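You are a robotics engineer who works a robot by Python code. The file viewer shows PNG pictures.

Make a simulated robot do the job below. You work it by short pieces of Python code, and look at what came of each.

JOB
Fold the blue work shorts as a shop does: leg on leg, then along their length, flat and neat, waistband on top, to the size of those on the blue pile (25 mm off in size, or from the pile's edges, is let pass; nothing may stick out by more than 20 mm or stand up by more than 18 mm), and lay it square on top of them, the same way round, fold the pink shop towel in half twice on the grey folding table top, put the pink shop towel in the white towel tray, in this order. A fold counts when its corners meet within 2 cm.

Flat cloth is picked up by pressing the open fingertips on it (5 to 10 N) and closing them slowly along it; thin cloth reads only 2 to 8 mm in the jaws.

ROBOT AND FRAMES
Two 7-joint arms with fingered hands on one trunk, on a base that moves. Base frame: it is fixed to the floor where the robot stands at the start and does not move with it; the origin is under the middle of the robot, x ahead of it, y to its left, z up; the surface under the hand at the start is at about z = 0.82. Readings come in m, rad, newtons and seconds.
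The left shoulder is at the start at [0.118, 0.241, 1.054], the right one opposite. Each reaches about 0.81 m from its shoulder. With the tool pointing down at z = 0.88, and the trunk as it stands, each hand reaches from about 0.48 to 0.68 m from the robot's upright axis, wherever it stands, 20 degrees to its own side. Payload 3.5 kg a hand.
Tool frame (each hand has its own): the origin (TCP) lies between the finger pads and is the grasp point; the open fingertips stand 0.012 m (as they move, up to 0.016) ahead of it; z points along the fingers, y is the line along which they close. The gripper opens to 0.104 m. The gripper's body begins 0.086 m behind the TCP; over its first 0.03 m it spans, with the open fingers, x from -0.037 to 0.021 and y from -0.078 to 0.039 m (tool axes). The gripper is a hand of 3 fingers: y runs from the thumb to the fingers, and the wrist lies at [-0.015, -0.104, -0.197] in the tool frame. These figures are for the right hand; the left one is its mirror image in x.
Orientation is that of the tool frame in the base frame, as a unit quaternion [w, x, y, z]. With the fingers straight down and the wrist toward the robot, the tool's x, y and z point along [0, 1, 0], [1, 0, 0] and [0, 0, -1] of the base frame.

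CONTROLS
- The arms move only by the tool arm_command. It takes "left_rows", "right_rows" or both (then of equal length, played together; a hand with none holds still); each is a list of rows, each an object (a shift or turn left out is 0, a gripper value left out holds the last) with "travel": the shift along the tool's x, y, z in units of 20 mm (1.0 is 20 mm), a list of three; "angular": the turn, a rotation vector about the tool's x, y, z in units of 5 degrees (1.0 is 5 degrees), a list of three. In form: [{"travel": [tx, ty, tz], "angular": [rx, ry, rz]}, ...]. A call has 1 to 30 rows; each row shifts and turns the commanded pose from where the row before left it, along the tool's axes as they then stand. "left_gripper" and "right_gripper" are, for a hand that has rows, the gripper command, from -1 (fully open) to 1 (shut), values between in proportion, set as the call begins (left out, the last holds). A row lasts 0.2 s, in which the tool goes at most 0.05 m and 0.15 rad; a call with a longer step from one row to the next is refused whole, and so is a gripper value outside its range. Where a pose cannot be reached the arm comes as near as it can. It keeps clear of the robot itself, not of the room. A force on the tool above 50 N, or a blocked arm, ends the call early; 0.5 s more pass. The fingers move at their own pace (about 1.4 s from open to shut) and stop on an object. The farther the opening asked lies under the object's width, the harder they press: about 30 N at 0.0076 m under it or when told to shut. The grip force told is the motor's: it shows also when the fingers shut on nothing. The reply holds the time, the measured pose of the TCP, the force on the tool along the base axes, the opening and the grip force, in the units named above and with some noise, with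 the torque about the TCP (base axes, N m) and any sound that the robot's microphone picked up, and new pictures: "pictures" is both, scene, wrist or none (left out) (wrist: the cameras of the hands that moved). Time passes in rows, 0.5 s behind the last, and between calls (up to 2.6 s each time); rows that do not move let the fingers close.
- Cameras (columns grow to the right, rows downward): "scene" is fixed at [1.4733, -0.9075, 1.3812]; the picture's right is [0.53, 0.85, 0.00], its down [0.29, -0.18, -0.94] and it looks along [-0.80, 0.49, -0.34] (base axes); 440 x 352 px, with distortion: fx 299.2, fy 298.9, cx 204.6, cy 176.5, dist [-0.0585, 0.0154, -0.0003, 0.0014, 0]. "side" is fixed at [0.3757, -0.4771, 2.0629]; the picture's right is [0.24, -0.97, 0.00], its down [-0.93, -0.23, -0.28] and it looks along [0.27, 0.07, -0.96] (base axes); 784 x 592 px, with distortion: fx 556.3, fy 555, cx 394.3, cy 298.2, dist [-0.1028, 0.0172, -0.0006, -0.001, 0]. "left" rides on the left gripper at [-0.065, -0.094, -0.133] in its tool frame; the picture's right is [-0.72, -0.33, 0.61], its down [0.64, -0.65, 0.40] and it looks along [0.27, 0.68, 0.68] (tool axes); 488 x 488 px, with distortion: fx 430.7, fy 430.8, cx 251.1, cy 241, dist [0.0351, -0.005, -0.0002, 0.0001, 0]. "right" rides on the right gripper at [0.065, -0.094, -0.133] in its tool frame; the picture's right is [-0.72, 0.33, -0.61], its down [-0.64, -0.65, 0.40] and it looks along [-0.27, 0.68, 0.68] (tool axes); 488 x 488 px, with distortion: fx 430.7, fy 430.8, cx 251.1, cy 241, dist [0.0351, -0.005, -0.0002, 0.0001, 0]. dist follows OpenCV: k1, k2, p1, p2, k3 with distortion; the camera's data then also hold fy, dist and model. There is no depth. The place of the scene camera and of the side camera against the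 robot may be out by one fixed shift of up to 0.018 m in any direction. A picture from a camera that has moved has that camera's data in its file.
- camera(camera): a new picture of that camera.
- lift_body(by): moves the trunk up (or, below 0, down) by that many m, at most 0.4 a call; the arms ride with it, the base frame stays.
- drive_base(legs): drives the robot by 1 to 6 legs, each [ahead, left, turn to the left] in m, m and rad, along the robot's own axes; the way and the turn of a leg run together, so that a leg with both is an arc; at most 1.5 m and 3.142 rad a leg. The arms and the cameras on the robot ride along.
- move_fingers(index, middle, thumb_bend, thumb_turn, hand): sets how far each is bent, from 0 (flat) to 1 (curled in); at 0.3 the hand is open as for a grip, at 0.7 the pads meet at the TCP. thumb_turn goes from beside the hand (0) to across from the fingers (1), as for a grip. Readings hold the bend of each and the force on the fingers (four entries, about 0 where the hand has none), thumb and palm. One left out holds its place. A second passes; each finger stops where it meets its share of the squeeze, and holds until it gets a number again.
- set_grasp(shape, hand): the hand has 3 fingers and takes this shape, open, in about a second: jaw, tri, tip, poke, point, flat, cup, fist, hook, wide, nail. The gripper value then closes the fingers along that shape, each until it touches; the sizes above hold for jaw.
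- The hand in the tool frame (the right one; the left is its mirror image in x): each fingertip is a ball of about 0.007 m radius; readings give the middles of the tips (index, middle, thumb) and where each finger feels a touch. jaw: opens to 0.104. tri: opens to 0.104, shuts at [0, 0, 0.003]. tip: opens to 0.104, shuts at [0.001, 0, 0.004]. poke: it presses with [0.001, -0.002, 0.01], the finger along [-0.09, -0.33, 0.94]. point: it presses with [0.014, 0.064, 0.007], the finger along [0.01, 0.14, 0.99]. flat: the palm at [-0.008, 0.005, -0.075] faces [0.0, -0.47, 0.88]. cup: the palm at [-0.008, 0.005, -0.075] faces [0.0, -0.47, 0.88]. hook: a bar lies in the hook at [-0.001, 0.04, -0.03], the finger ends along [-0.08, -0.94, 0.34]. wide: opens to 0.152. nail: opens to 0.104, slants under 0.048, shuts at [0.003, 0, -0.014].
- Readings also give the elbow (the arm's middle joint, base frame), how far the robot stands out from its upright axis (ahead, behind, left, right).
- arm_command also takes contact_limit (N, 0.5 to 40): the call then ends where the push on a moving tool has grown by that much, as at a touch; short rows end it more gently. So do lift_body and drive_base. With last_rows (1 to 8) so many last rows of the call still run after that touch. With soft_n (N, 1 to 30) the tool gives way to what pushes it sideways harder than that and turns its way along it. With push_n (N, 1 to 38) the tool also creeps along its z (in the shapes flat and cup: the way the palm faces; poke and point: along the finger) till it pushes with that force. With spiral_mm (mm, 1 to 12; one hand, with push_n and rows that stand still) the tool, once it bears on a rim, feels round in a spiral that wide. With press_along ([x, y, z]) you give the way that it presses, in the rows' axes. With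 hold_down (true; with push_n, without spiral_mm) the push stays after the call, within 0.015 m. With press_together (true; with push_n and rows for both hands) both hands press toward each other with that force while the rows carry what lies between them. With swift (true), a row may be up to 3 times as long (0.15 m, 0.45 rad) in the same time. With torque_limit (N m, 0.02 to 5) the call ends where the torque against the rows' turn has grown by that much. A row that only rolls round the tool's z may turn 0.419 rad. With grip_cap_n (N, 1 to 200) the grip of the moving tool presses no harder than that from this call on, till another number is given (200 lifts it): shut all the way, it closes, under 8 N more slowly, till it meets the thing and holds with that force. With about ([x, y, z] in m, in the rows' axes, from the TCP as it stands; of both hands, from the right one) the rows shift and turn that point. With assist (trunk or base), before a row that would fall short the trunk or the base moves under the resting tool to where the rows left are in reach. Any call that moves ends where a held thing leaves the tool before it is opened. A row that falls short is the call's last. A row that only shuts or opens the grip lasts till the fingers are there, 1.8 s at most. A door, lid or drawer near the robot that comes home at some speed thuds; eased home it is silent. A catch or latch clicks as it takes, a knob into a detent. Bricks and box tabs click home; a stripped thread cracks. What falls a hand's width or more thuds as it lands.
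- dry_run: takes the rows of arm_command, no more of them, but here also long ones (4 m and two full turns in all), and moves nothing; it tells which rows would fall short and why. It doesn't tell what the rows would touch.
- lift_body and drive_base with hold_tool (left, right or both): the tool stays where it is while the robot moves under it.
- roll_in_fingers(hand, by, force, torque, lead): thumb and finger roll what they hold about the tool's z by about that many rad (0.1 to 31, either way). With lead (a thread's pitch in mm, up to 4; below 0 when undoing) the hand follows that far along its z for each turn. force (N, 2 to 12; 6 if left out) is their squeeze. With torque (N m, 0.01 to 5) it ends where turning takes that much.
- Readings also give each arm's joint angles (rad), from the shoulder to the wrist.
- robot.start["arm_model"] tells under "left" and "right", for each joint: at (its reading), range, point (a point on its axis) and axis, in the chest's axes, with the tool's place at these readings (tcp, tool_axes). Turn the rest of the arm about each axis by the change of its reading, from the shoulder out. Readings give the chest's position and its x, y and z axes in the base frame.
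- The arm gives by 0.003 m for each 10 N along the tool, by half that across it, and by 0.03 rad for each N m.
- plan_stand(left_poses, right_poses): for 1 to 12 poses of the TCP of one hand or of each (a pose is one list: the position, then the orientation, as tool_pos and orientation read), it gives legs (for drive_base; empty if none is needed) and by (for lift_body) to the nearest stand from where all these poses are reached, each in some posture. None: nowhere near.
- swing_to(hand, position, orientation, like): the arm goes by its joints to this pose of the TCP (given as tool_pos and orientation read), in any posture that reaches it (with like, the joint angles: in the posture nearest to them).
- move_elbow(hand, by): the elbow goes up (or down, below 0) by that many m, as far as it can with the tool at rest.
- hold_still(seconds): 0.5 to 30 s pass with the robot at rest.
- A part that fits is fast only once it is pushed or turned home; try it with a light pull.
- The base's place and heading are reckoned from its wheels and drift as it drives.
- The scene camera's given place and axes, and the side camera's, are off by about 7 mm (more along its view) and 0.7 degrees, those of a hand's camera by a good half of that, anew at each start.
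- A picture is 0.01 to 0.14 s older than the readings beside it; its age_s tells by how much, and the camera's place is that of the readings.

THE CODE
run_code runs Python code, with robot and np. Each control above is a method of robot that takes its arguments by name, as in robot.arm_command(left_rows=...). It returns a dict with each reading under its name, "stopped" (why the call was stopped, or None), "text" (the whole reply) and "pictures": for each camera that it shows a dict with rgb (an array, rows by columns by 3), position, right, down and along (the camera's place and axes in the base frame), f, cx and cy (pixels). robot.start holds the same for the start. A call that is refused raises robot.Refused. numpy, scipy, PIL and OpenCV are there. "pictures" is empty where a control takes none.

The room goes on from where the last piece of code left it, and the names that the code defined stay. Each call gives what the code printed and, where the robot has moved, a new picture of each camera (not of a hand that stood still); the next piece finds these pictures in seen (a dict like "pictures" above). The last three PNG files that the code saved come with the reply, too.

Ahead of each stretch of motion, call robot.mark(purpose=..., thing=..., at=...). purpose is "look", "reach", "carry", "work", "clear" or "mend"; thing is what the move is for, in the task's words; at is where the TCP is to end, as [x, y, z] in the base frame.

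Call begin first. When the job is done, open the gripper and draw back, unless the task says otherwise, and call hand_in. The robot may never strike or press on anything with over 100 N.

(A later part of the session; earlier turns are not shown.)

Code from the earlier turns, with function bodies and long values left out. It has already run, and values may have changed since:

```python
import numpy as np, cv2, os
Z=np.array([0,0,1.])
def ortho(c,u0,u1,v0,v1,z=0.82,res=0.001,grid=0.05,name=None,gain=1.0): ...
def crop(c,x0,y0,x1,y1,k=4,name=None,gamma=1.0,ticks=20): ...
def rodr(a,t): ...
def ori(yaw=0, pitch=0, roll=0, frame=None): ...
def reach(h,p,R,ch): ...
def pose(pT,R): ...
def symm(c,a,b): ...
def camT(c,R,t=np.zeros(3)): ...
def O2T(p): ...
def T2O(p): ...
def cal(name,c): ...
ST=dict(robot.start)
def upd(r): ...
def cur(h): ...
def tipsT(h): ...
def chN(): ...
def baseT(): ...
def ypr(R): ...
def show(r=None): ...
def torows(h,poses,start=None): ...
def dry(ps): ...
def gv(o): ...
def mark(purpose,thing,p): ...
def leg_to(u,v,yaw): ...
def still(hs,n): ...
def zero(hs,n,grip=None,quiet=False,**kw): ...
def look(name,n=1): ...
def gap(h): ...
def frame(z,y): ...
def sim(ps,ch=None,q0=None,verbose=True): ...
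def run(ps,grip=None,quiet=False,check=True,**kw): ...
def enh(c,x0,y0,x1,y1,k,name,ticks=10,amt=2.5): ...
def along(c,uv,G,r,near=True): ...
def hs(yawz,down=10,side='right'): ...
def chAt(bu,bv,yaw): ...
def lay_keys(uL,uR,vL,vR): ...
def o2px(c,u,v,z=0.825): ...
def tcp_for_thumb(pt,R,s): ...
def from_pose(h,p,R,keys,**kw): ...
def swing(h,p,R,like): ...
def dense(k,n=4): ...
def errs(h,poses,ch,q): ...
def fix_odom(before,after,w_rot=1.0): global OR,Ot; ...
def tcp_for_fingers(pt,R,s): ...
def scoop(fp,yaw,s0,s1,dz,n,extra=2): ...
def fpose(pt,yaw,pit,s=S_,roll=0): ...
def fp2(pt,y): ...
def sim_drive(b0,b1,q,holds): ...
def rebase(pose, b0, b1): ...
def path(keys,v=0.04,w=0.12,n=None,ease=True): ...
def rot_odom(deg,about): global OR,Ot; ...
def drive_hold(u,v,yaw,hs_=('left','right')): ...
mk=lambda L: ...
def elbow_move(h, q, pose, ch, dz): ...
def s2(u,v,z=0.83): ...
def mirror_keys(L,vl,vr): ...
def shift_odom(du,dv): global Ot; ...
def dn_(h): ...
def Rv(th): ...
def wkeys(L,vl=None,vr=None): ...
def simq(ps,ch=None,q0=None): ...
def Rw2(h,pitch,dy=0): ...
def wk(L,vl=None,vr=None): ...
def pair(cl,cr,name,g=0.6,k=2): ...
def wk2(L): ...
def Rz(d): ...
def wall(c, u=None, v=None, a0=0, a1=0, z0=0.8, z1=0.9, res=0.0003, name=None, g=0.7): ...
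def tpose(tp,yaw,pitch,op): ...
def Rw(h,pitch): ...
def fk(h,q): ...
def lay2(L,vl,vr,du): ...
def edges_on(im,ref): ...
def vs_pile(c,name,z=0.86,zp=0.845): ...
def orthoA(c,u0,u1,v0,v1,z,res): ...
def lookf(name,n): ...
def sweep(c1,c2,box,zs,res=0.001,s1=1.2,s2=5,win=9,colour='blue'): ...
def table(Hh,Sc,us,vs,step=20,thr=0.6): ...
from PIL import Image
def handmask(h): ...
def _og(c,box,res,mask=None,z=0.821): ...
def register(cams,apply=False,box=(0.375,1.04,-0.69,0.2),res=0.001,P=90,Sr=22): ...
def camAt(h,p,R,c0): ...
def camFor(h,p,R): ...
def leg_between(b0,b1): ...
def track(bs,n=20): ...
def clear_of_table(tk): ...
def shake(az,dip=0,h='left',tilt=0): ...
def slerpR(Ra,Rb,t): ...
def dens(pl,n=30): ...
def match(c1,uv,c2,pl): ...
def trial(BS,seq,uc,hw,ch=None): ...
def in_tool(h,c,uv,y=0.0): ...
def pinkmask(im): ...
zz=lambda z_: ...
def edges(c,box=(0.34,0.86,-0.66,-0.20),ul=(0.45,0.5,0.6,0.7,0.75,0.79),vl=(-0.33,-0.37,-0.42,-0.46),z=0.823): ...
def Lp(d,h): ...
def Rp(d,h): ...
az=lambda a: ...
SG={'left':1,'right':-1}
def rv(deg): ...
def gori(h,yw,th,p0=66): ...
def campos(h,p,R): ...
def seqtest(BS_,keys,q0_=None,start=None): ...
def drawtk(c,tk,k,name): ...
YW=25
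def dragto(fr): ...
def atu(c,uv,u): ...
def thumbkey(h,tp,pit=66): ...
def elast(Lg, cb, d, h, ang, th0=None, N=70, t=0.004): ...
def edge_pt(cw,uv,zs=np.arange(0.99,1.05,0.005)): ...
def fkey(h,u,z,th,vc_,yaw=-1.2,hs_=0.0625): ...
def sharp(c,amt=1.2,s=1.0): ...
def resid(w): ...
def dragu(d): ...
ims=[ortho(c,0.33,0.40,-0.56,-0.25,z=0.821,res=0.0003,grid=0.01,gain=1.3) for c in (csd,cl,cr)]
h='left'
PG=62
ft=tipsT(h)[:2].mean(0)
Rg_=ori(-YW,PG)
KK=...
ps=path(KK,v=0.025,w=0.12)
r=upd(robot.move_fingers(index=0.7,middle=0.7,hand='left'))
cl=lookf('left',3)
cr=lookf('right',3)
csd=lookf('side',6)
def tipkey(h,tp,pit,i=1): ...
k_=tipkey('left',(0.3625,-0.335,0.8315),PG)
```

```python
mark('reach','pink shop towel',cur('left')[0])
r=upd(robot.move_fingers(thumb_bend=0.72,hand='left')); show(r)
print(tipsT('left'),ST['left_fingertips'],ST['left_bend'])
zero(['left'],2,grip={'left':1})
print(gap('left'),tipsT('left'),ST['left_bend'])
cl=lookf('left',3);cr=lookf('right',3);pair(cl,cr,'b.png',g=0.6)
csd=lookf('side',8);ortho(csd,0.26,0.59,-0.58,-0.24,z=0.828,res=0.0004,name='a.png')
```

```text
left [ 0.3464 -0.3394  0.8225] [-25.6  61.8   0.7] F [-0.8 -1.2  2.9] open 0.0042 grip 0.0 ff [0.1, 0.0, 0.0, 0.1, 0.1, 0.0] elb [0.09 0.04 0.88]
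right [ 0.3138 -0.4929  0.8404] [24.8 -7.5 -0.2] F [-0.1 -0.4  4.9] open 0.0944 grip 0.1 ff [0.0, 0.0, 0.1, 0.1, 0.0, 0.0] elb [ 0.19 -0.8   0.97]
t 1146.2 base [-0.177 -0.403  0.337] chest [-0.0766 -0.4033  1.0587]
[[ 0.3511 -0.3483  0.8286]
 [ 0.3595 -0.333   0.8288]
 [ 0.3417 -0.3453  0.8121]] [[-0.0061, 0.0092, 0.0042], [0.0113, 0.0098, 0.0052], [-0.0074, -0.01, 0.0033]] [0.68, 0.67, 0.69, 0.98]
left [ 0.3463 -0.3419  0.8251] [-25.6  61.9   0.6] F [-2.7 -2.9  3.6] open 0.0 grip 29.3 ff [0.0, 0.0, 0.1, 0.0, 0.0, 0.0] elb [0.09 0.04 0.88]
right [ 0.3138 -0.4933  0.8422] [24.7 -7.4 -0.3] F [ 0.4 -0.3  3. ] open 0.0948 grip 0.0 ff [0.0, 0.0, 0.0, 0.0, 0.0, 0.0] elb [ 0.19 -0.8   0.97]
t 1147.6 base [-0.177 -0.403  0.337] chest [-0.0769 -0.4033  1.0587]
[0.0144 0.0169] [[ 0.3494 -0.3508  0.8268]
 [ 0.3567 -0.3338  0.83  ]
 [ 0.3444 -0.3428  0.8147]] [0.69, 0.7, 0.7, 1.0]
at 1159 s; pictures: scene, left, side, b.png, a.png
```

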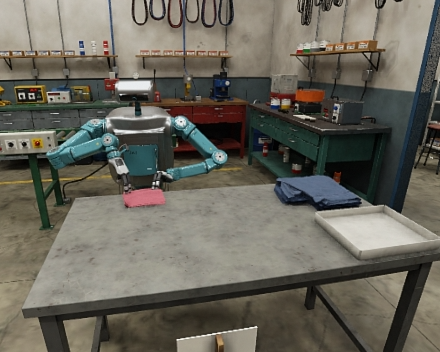

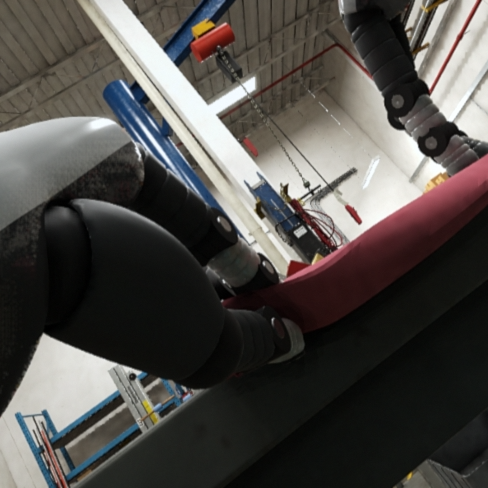

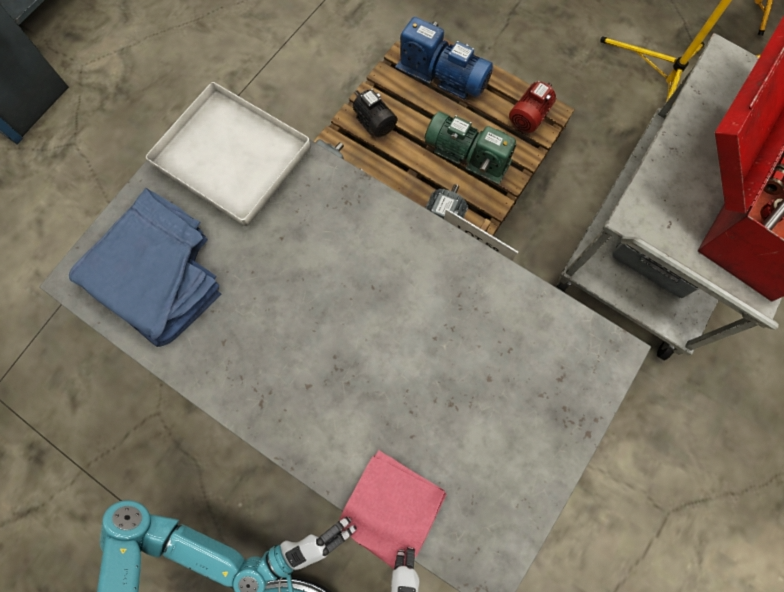

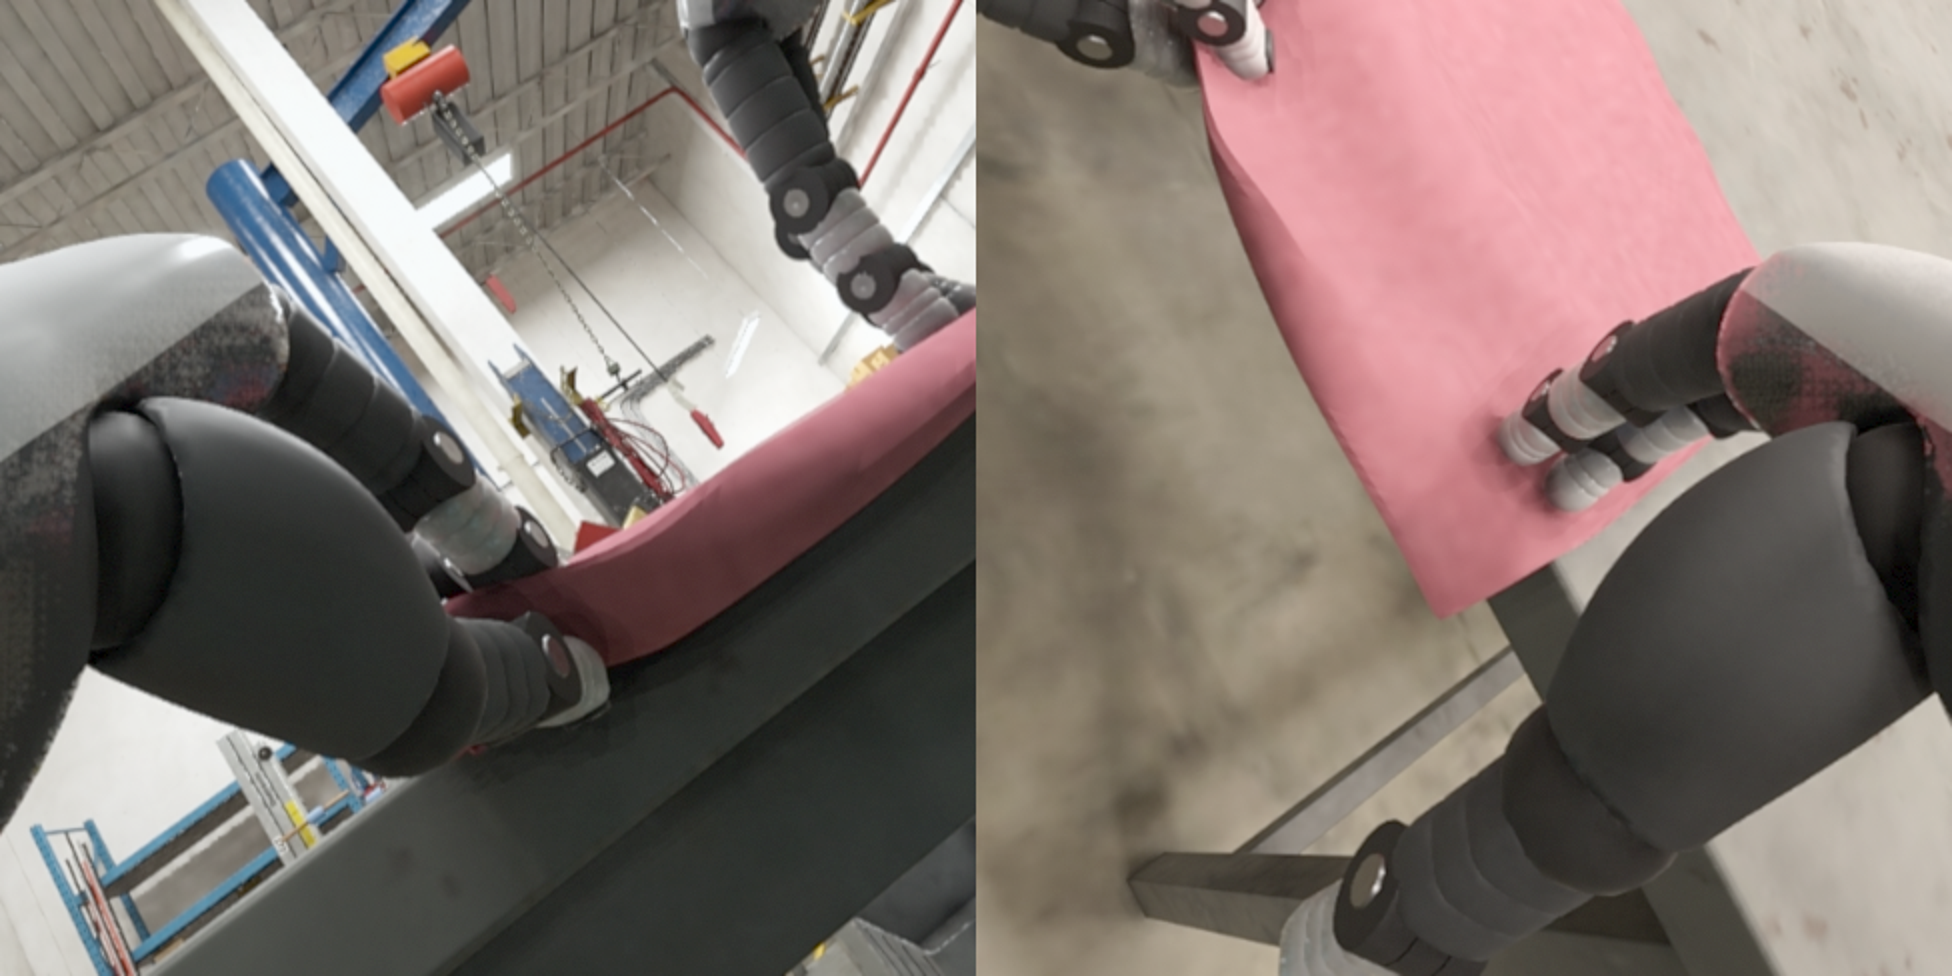

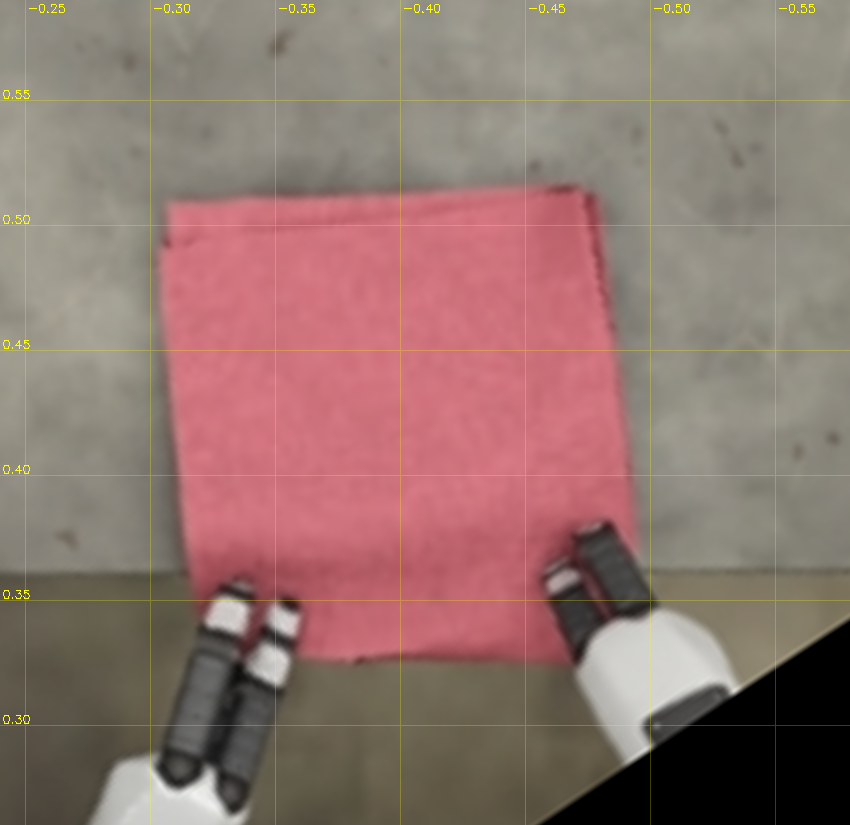

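```python
h='right'
ft=tipsT(h)[:2].mean(0)
KK={h:[fpose(ft+[0,0,0.018],YW,-2),fpose((0.364,-0.466,0.870),YW,30),(np.array([0.335,-0.474,0.828]),ori(YW,PG-3)),(np.array([0.349,-0.471,0.840]),ori(YW,PG))]}
ps=path(KK,v=0.025,w=0.12); print(len(ps[h]),simq(ps)[1])
mark('reach','pink shop towel',KK[h][-1][0])
run(ps,quiet=True)
r=upd(robot.move_fingers(index=0.7,middle=0.7,hand='right'))
cl=lookf('left',3);cr=lookf('right',3);pair(cl,cr,'b.png',g=0.6)
r=upd(robot.hold_still(seconds=0.5)); show(r)
print(tipsT('right'),ST['right_fingertips'],ST['right_bend'])
csd=lookf('side',6);ortho(csd,0.26,0.59,-0.58,-0.24,z=0.828,res=0.0004,name='a.png')
```

```text
12 sim right err 0.0024 lowest joint over table 9 q [ 0.75  0.8  -1.22  2.24 -1.05 -0.85  1.66] elbow [ 0.06 -0.84  0.85]

left [ 0.3458 -0.3419  0.8252] [-25.6  61.8   0.7] F [-3.7 -0.4  4.9] open 0.0 grip 30.0 ff [0.1, 0.0, 0.1, 0.1, 0.1, 0.1] elb [0.09 0.03 0.88]
right [ 0.3485 -0.4695  0.8358] [25.1 61.2  0.5] F [-0.6 -0.5 -0.8] open 0.0516 grip 0.0 ff [0.0, 0.0, 0.0, 0.0, 0.0, 0.1] elb [ 0.05 -0.84  0.85]
t 1165.8 base [-0.177 -0.403  0.337] chest [-0.0766 -0.4033  1.0585]
[[ 0.3519 -0.4608  0.8399]
 [ 0.3595 -0.4769  0.8408]
 [ 0.3223 -0.4814  0.7826]] [[0.0064, 0.0068, 0.004], [-0.0114, 0.0077, 0.0035], [0.0003, -0.0605, 0.0004]] [0.7, 0.7, 0.35, 0.98]
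at 1166 s; pictures: scene, right, side, b.png, a.png
```

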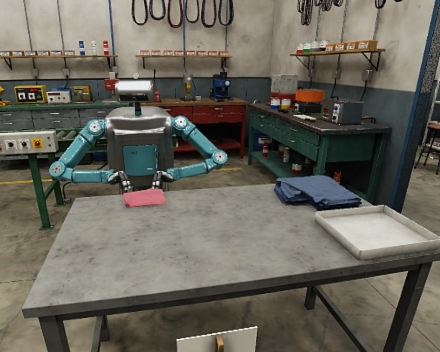

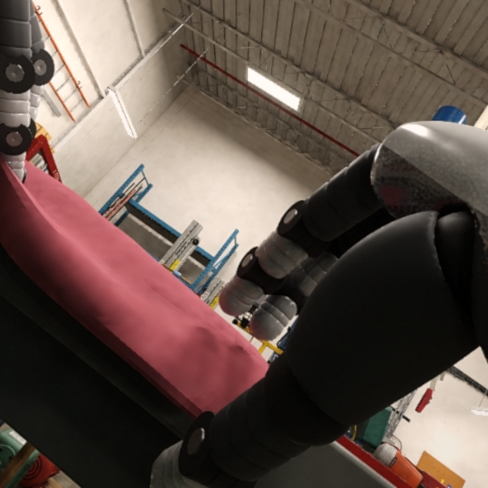

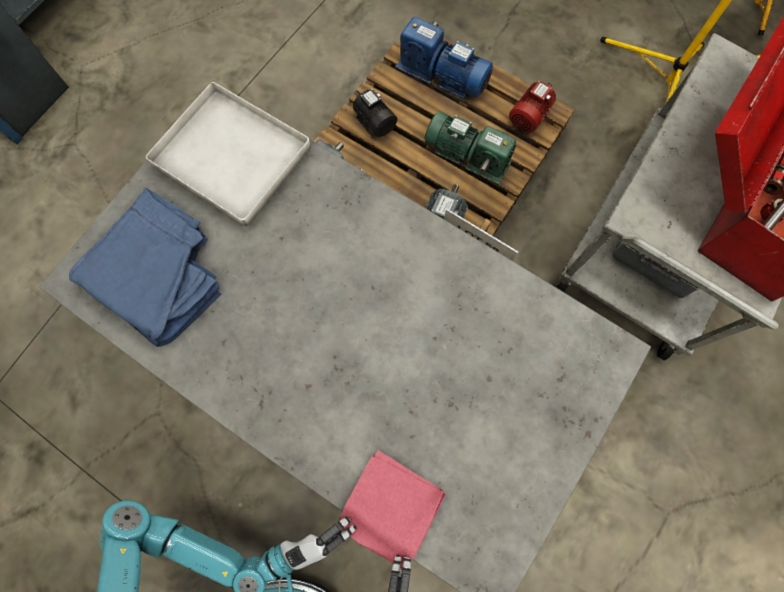

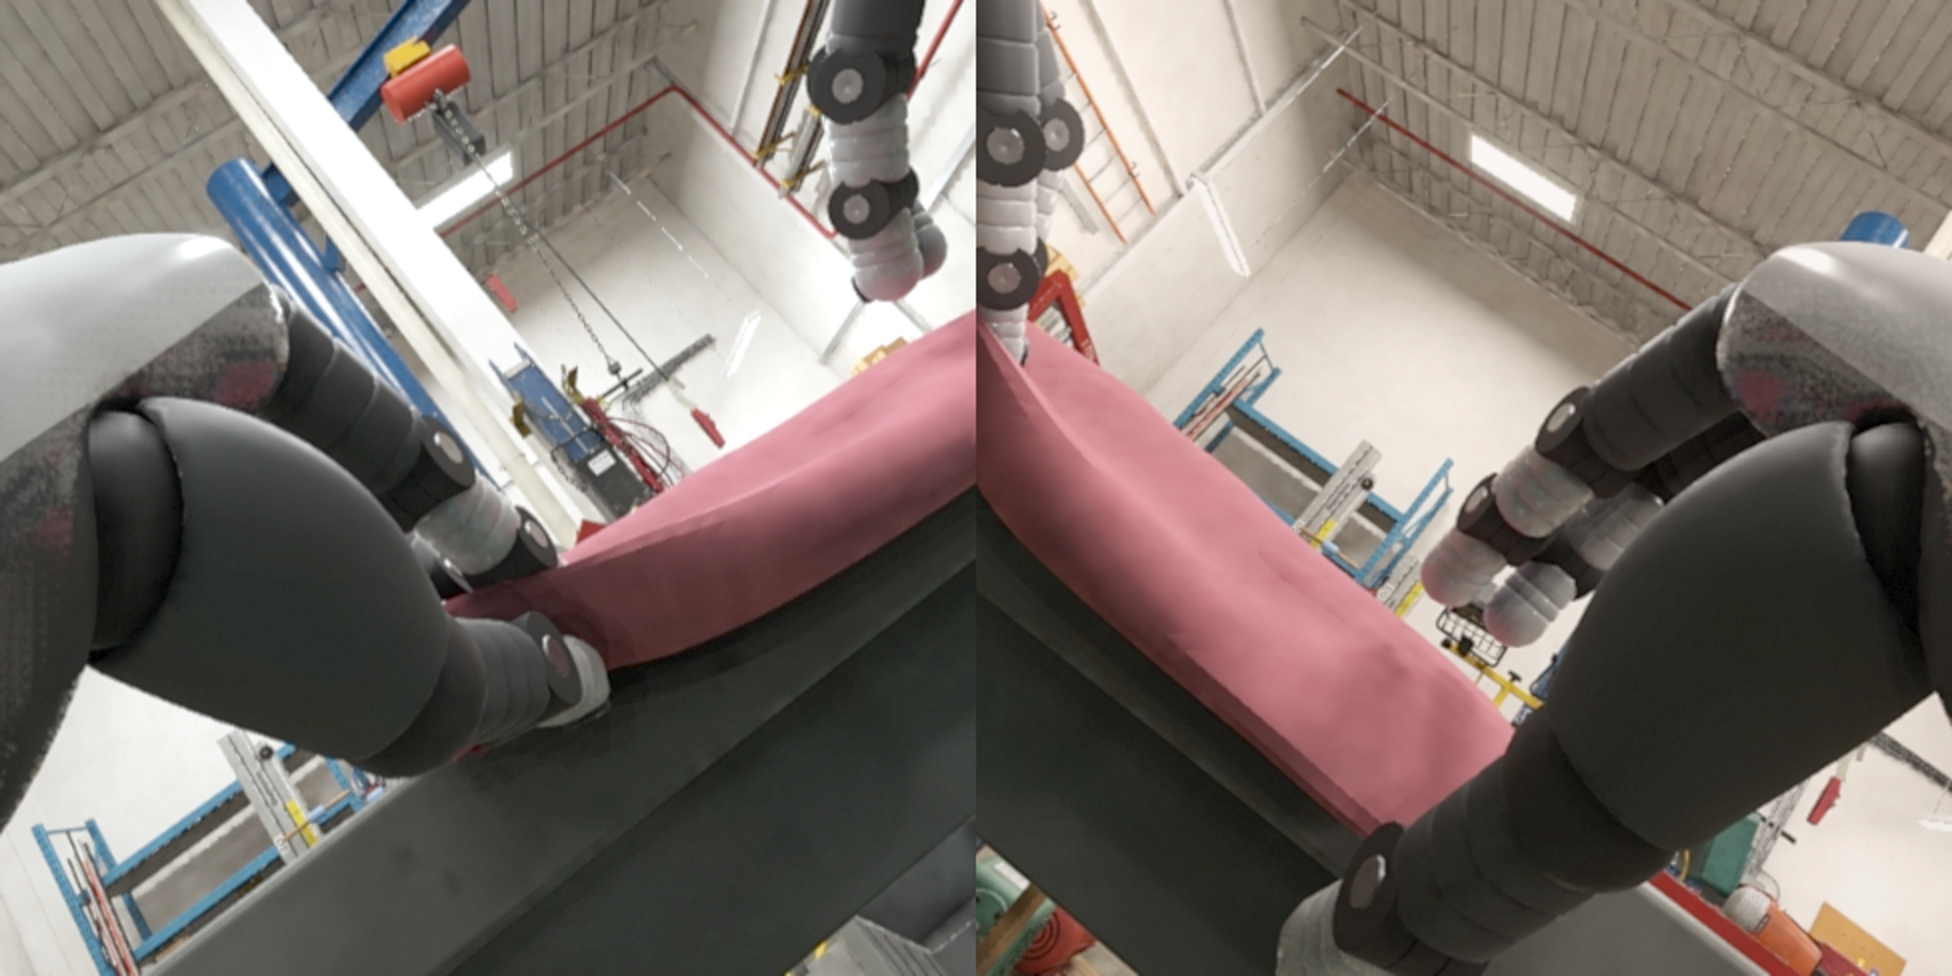

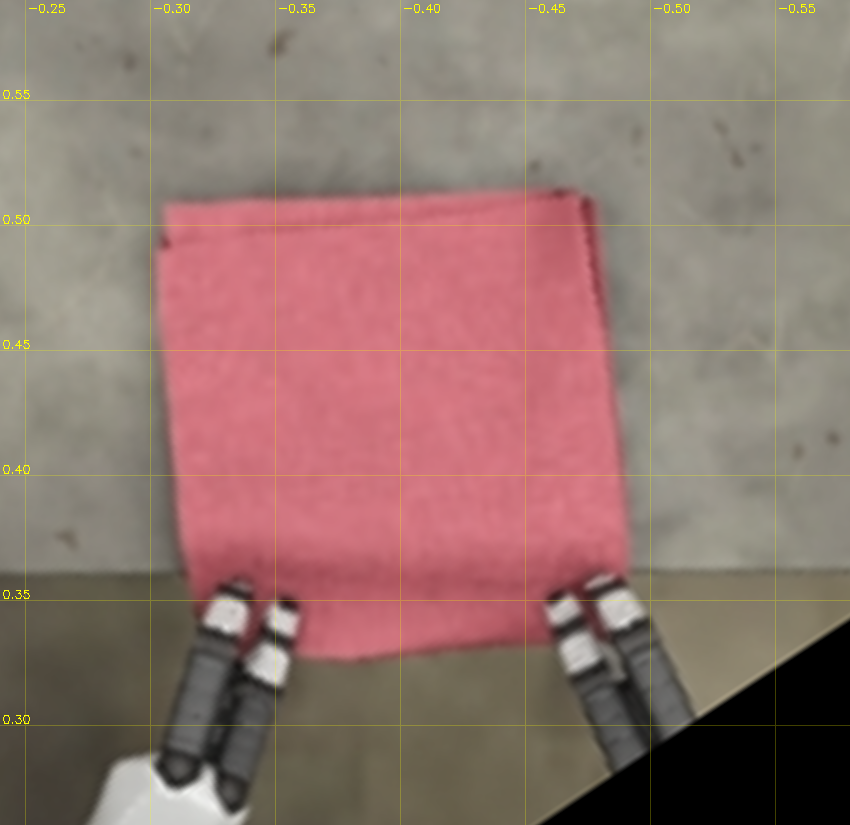

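```python
k_=tipkey('right',(0.3605,-0.475,0.8285),PG)
mark('reach','pink shop towel',k_[0])
run(path({'right':[k_]},n=3),contact_limit=4)
print(tipsT('right'))
cl=lookf('left',3);cr=lookf('right',3);pair(cl,cr,'b.png',g=0.6)
csd=lookf('side',6);ortho(csd,0.30,0.40,-0.54,-0.28,z=0.80,res=0.00025,grid=0.01,name='a.png')
wall(cr,u=0.335,a0=-0.33,a1=-0.52,z0=0.76,z1=0.85,res=0.00025,name='c.png',g=0.6);
```

```text
left [ 0.3458 -0.3419  0.8253] [-25.6  61.8   0.7] F [-3.2 -0.8  4.4] open 0.0 grip 30.1 ff [0.0, 0.0, 0.0, 0.0, 0.0, 0.1] elb [0.09 0.03 0.88]
right [ 0.3498 -0.4658  0.8248] [24.5 62.   0.5] F [-0.6 -0.3  1.5] open 0.0516 grip 0.0 ff [0.1, 0.0, 0.0, 0.0, 0.1, 0.0] elb [ 0.05 -0.83  0.84]
t 1167.3 base [-0.177 -0.403  0.337] chest [-0.0767 -0.4034  1.0586]
[[ 0.3532 -0.4572  0.829 ]
 [ 0.3607 -0.4733  0.8299]
 [ 0.3241 -0.4772  0.7712]]
at 1167 s; pictures: scene, right, side, b.png, a.png, c.png
```

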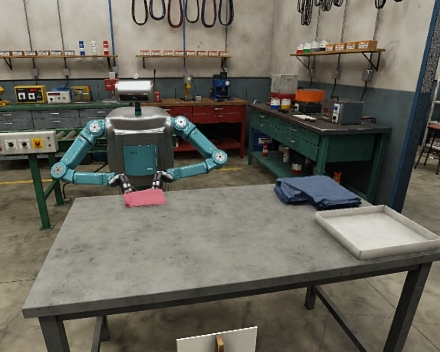

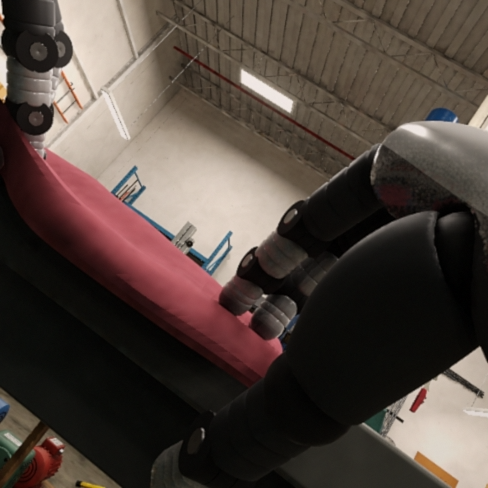

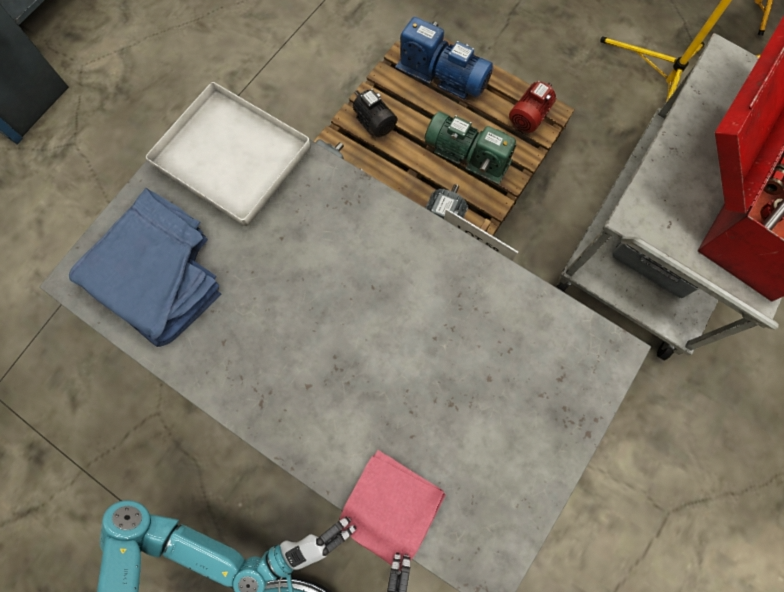

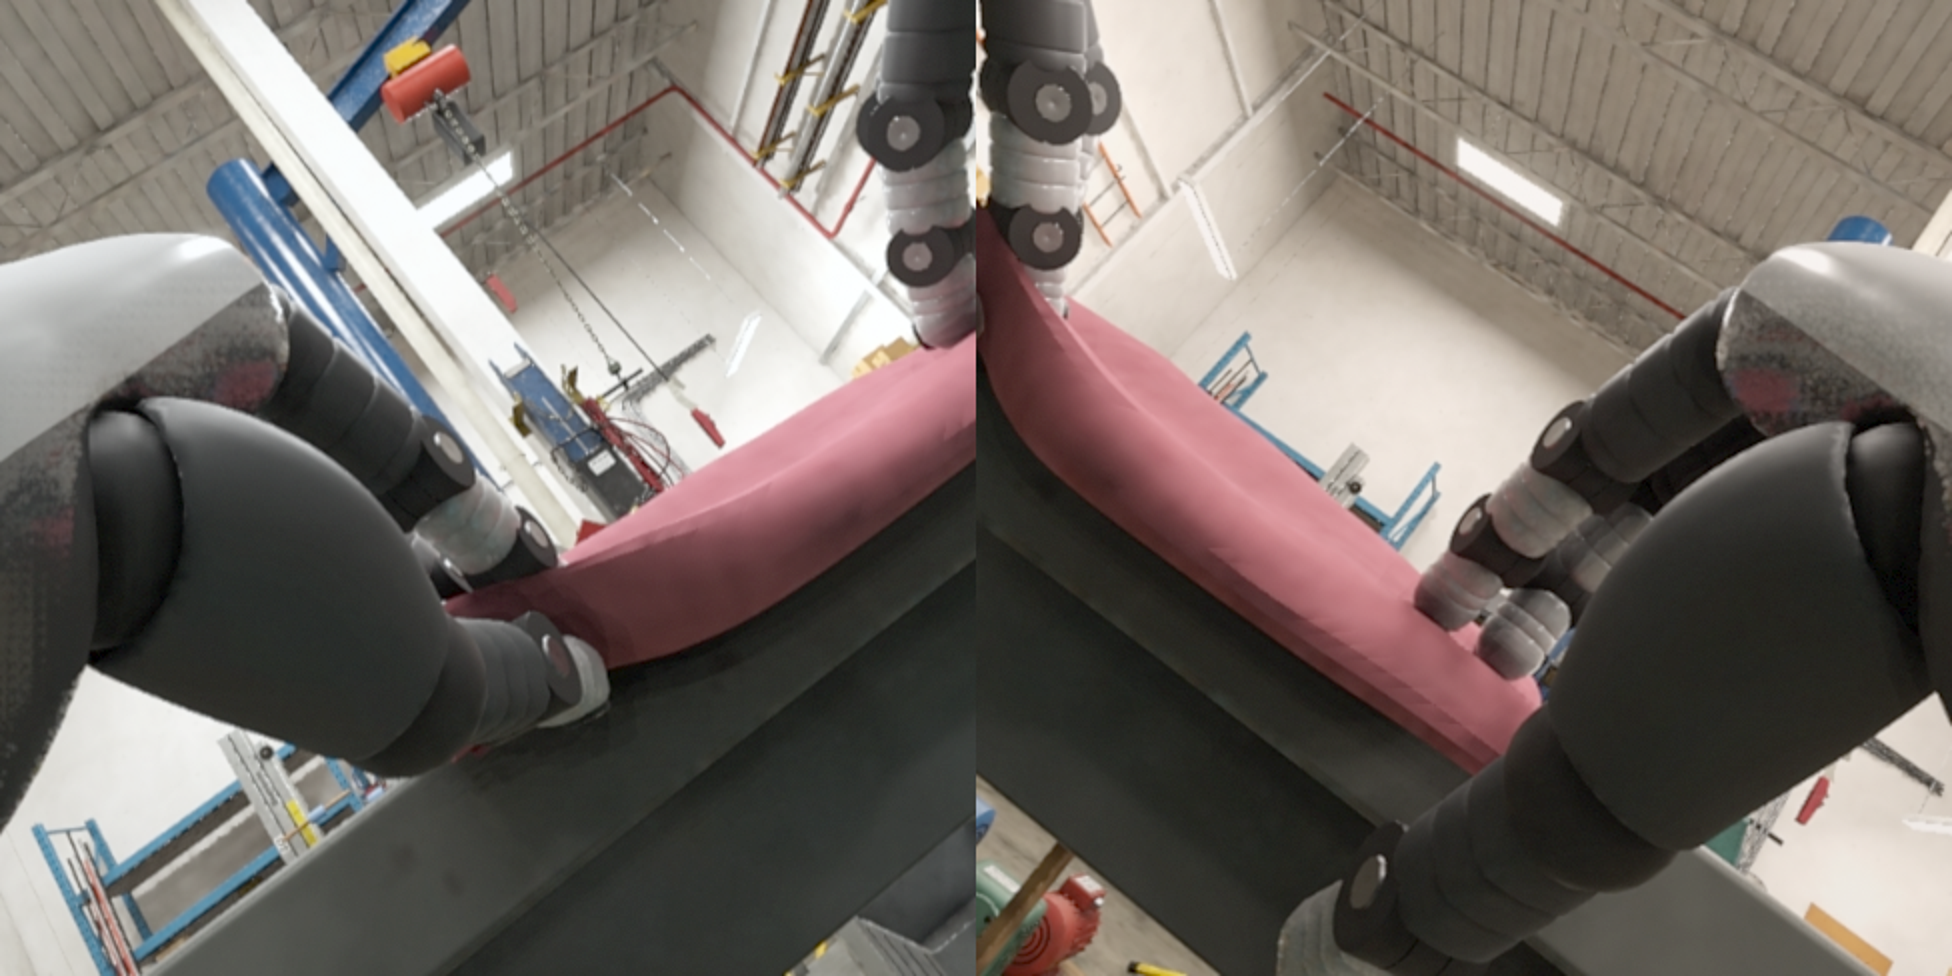

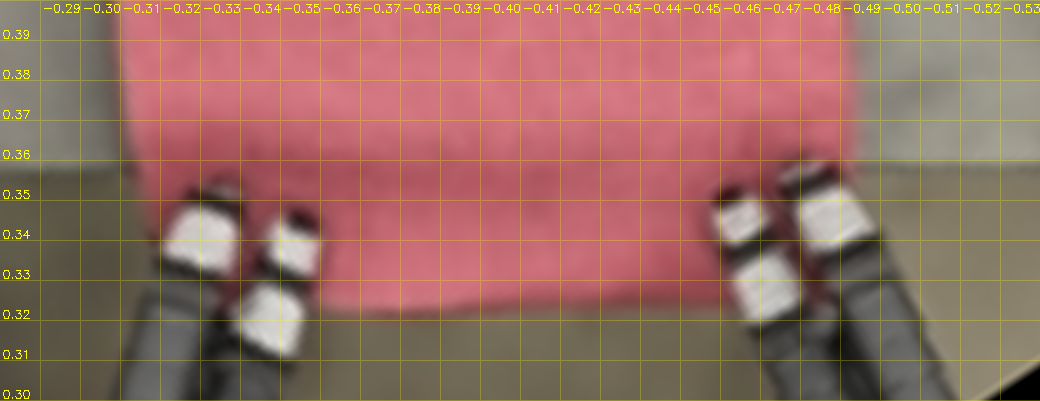

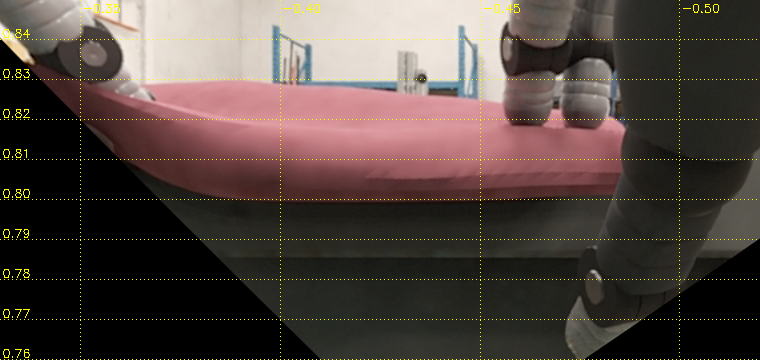

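```python
r=upd(robot.move_fingers(thumb_bend=0.72,hand='right'))
zero(['right'],2,grip={'right':1})
print(gap('right'),tipsT('right'),ST['right_bend'])
cl=lookf('left',3);cr=lookf('right',3);pair(cl,cr,'b.png',g=0.6)
csd=lookf('side',8);ortho(csd,0.26,0.59,-0.58,-0.24,z=0.828,res=0.0004,name='a.png')
```

```text
left [ 0.3458 -0.3417  0.8252] [-25.7  61.9   0.5] F [-3.5 -1.5  4.1] open 0.0 grip 30.1 ff [0.0, 0.0, 0.0, 0.0, 0.0, 0.0] elb [0.09 0.03 0.88]
right [ 0.3498 -0.469   0.8261] [24.8 62.3  0.3] F [0.2 0.8 6. ] open 0.0 grip 30.0 ff [0.0, 0.0, 0.1, 0.1, 0.0, 0.0] elb [ 0.05 -0.83  0.84]
t 1169.4 base [-0.177 -0.403  0.337] chest [-0.077  -0.4031  1.0587]
[0.0162 0.015 ] [[ 0.3547 -0.4598  0.8308]
 [ 0.3609 -0.4773  0.8303]
 [ 0.3481 -0.4662  0.817 ]] [0.67, 0.7, 0.7, 1.0]
at 1170 s; pictures: scene, right, side, b.png, a.png
```

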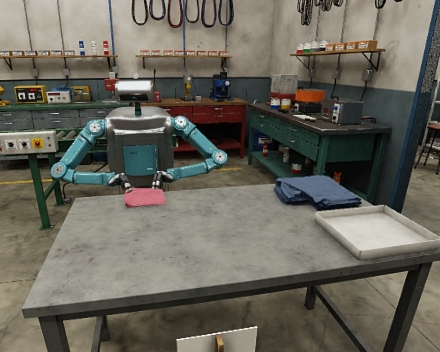

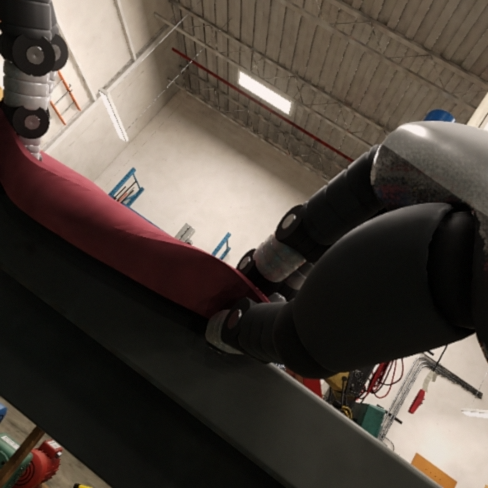

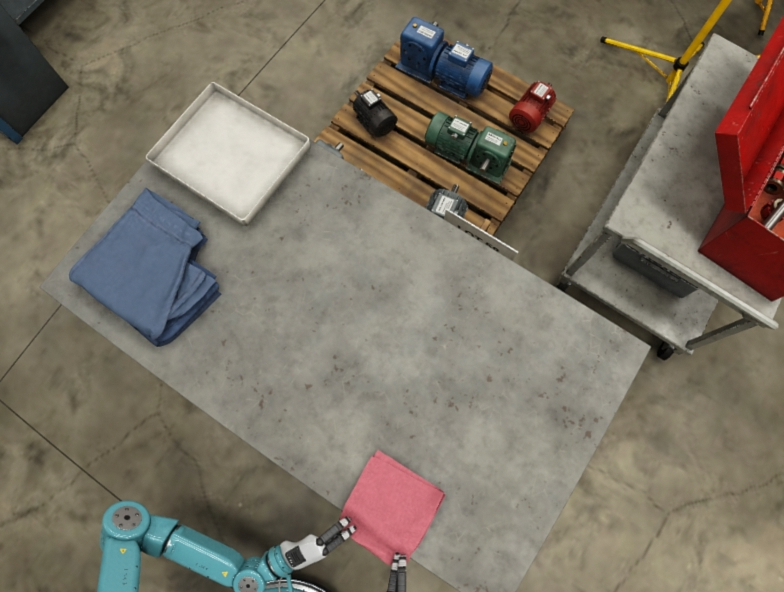

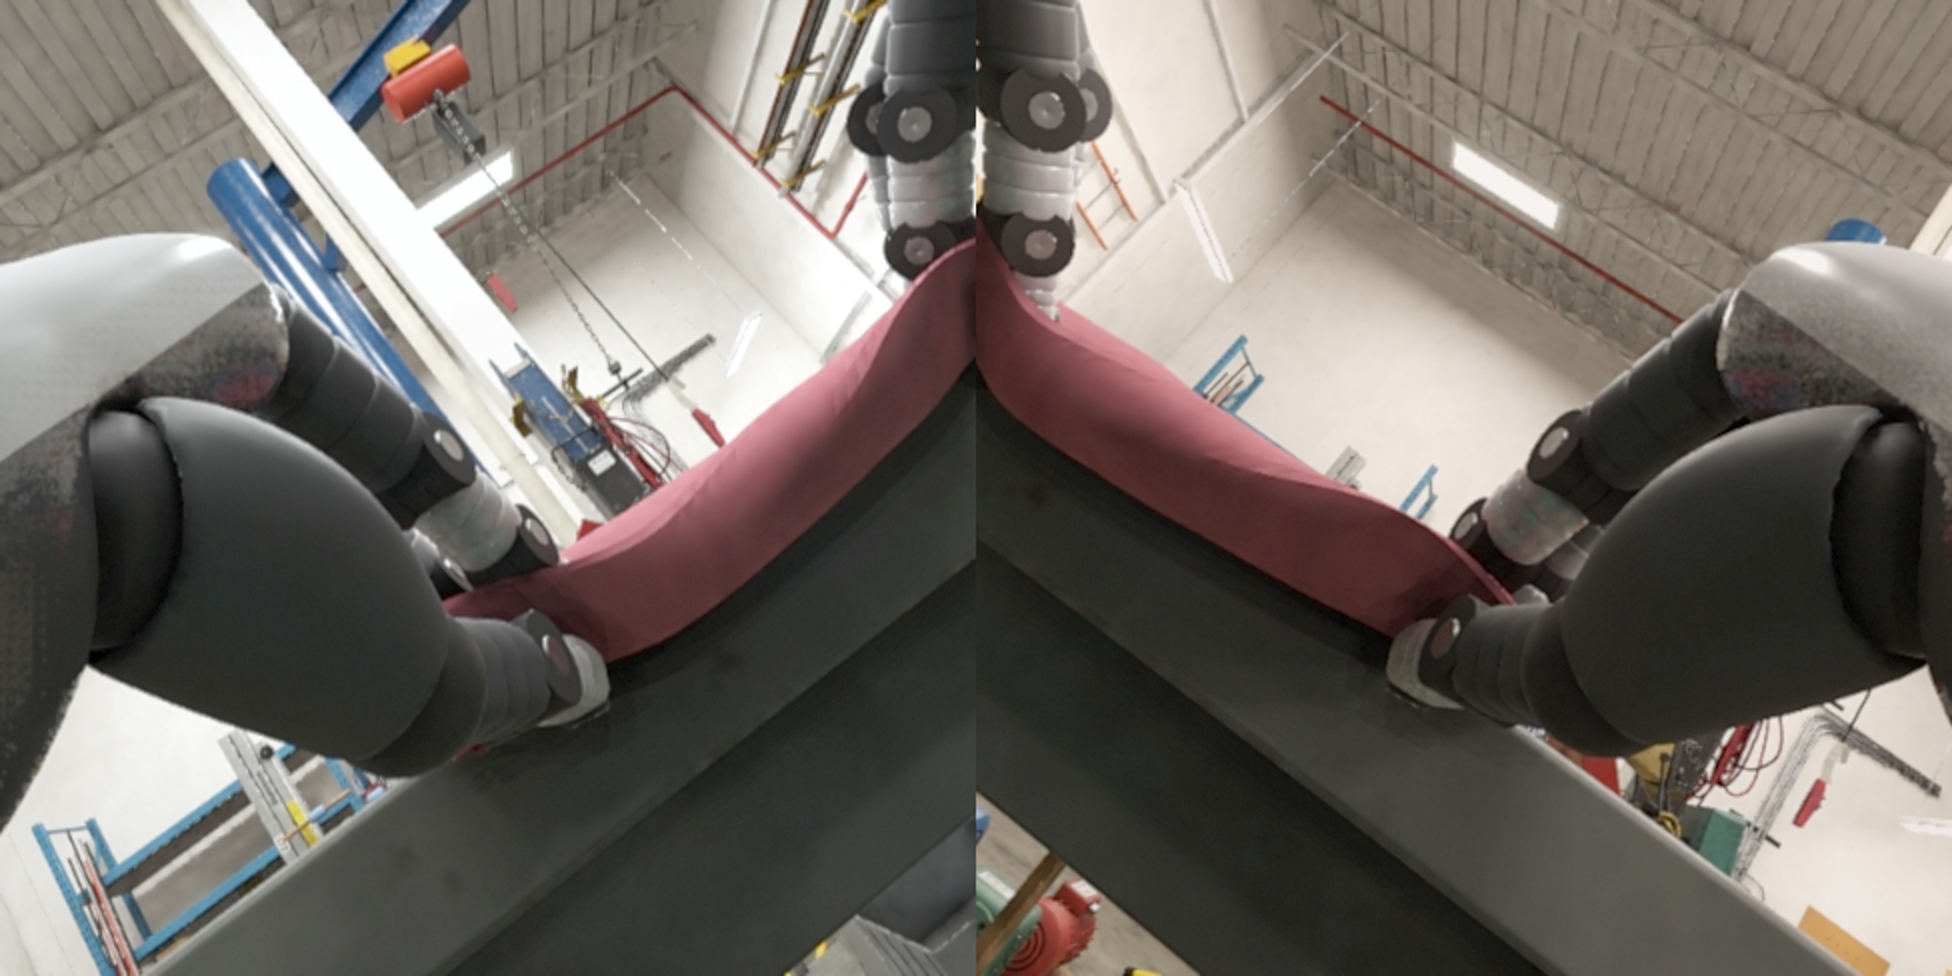

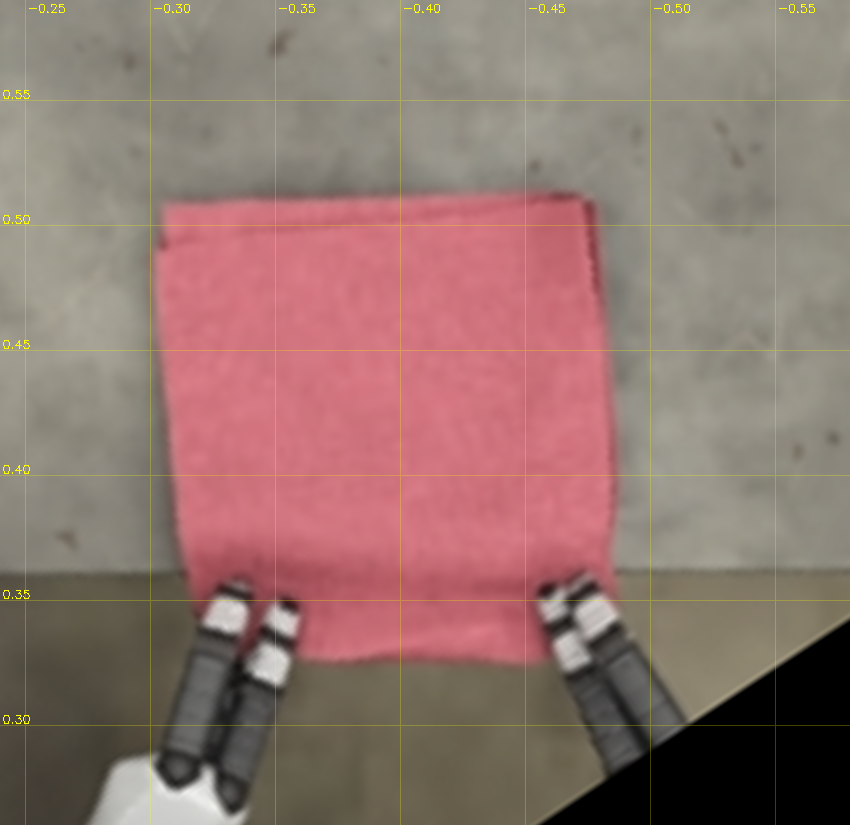

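```python
G0={h:cur(h) for h in SG}
def ckey(h,u,z,th,vc_=None,yaw=0.0,hs_=0.0632):
    vc_=-0.4053 if vc_ is None else vc_
    Rz_=rodr(Z,np.radians(yaw))
    return (np.array([u,vc_,z])+Rz_@np.array([0,SG[h]*hs_,0]),Rz_@rv(th)@ori(-SG[h]*YW,PG))
KK={h:[ckey(h,0.349,0.845,3),ckey(h,0.395,0.93,28),ckey(h,0.44,1.01,52),ckey(h,0.45,1.06,62)] for h in SG}
ps=path(KK,v=0.02,w=0.09); print(len(ps['left']),simq(ps)[1])
mark('carry','pink shop towel',KK['left'][-1][0])
run(ps)
print(gap('left'),gap('right'))
cs=lookf('scene',10); cl=lookf('left',5);cr=lookf('right',5);pair(cl,cr,'b.png',g=0.6)
crop(sharp(cs,0.6),110,135,175,205,k=14,name='a.png',ticks=5,gamma=0.7)
```

```text
15 sim left err 0.0 lowest joint over table 1.117 q [ 1.99  0.52 -1.18  1.52  1.4  -1.32  0.94] elbow [ 0.21 -0.03  1.1 ]
sim right err 0.0 lowest joint over table 1.117 q [ 1.85  0.47 -0.94  1.54  1.26 -1.48  0.9 ] elbow [ 0.22 -0.76  1.07]

left [ 0.454  -0.34    1.0566] [-11.5   1.9 -21.8] F [ 0.3 -0.3  0. ] open 0.0 grip 30.2 ff [0.1, 0.1, 0.0, 0.0, 0.1, 0.0] elb [ 0.21 -0.04  1.1 ]
right [ 0.4525 -0.4656  1.0574] [11.2  1.9 21.7] F [ 0.3  0.9 -0.5] open 0.0 grip 30.0 ff [0.0, 0.0, 0.0, 0.0, 0.0, 0.0] elb [ 0.23 -0.76  1.07]
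t 1173.4 base [-0.177 -0.403  0.337] chest [-0.0761 -0.4031  1.0586]
[0.0136 0.0133] [0.0152 0.0133]
at 1176 s; pictures: scene, right, left, side, b.png, a.png
```

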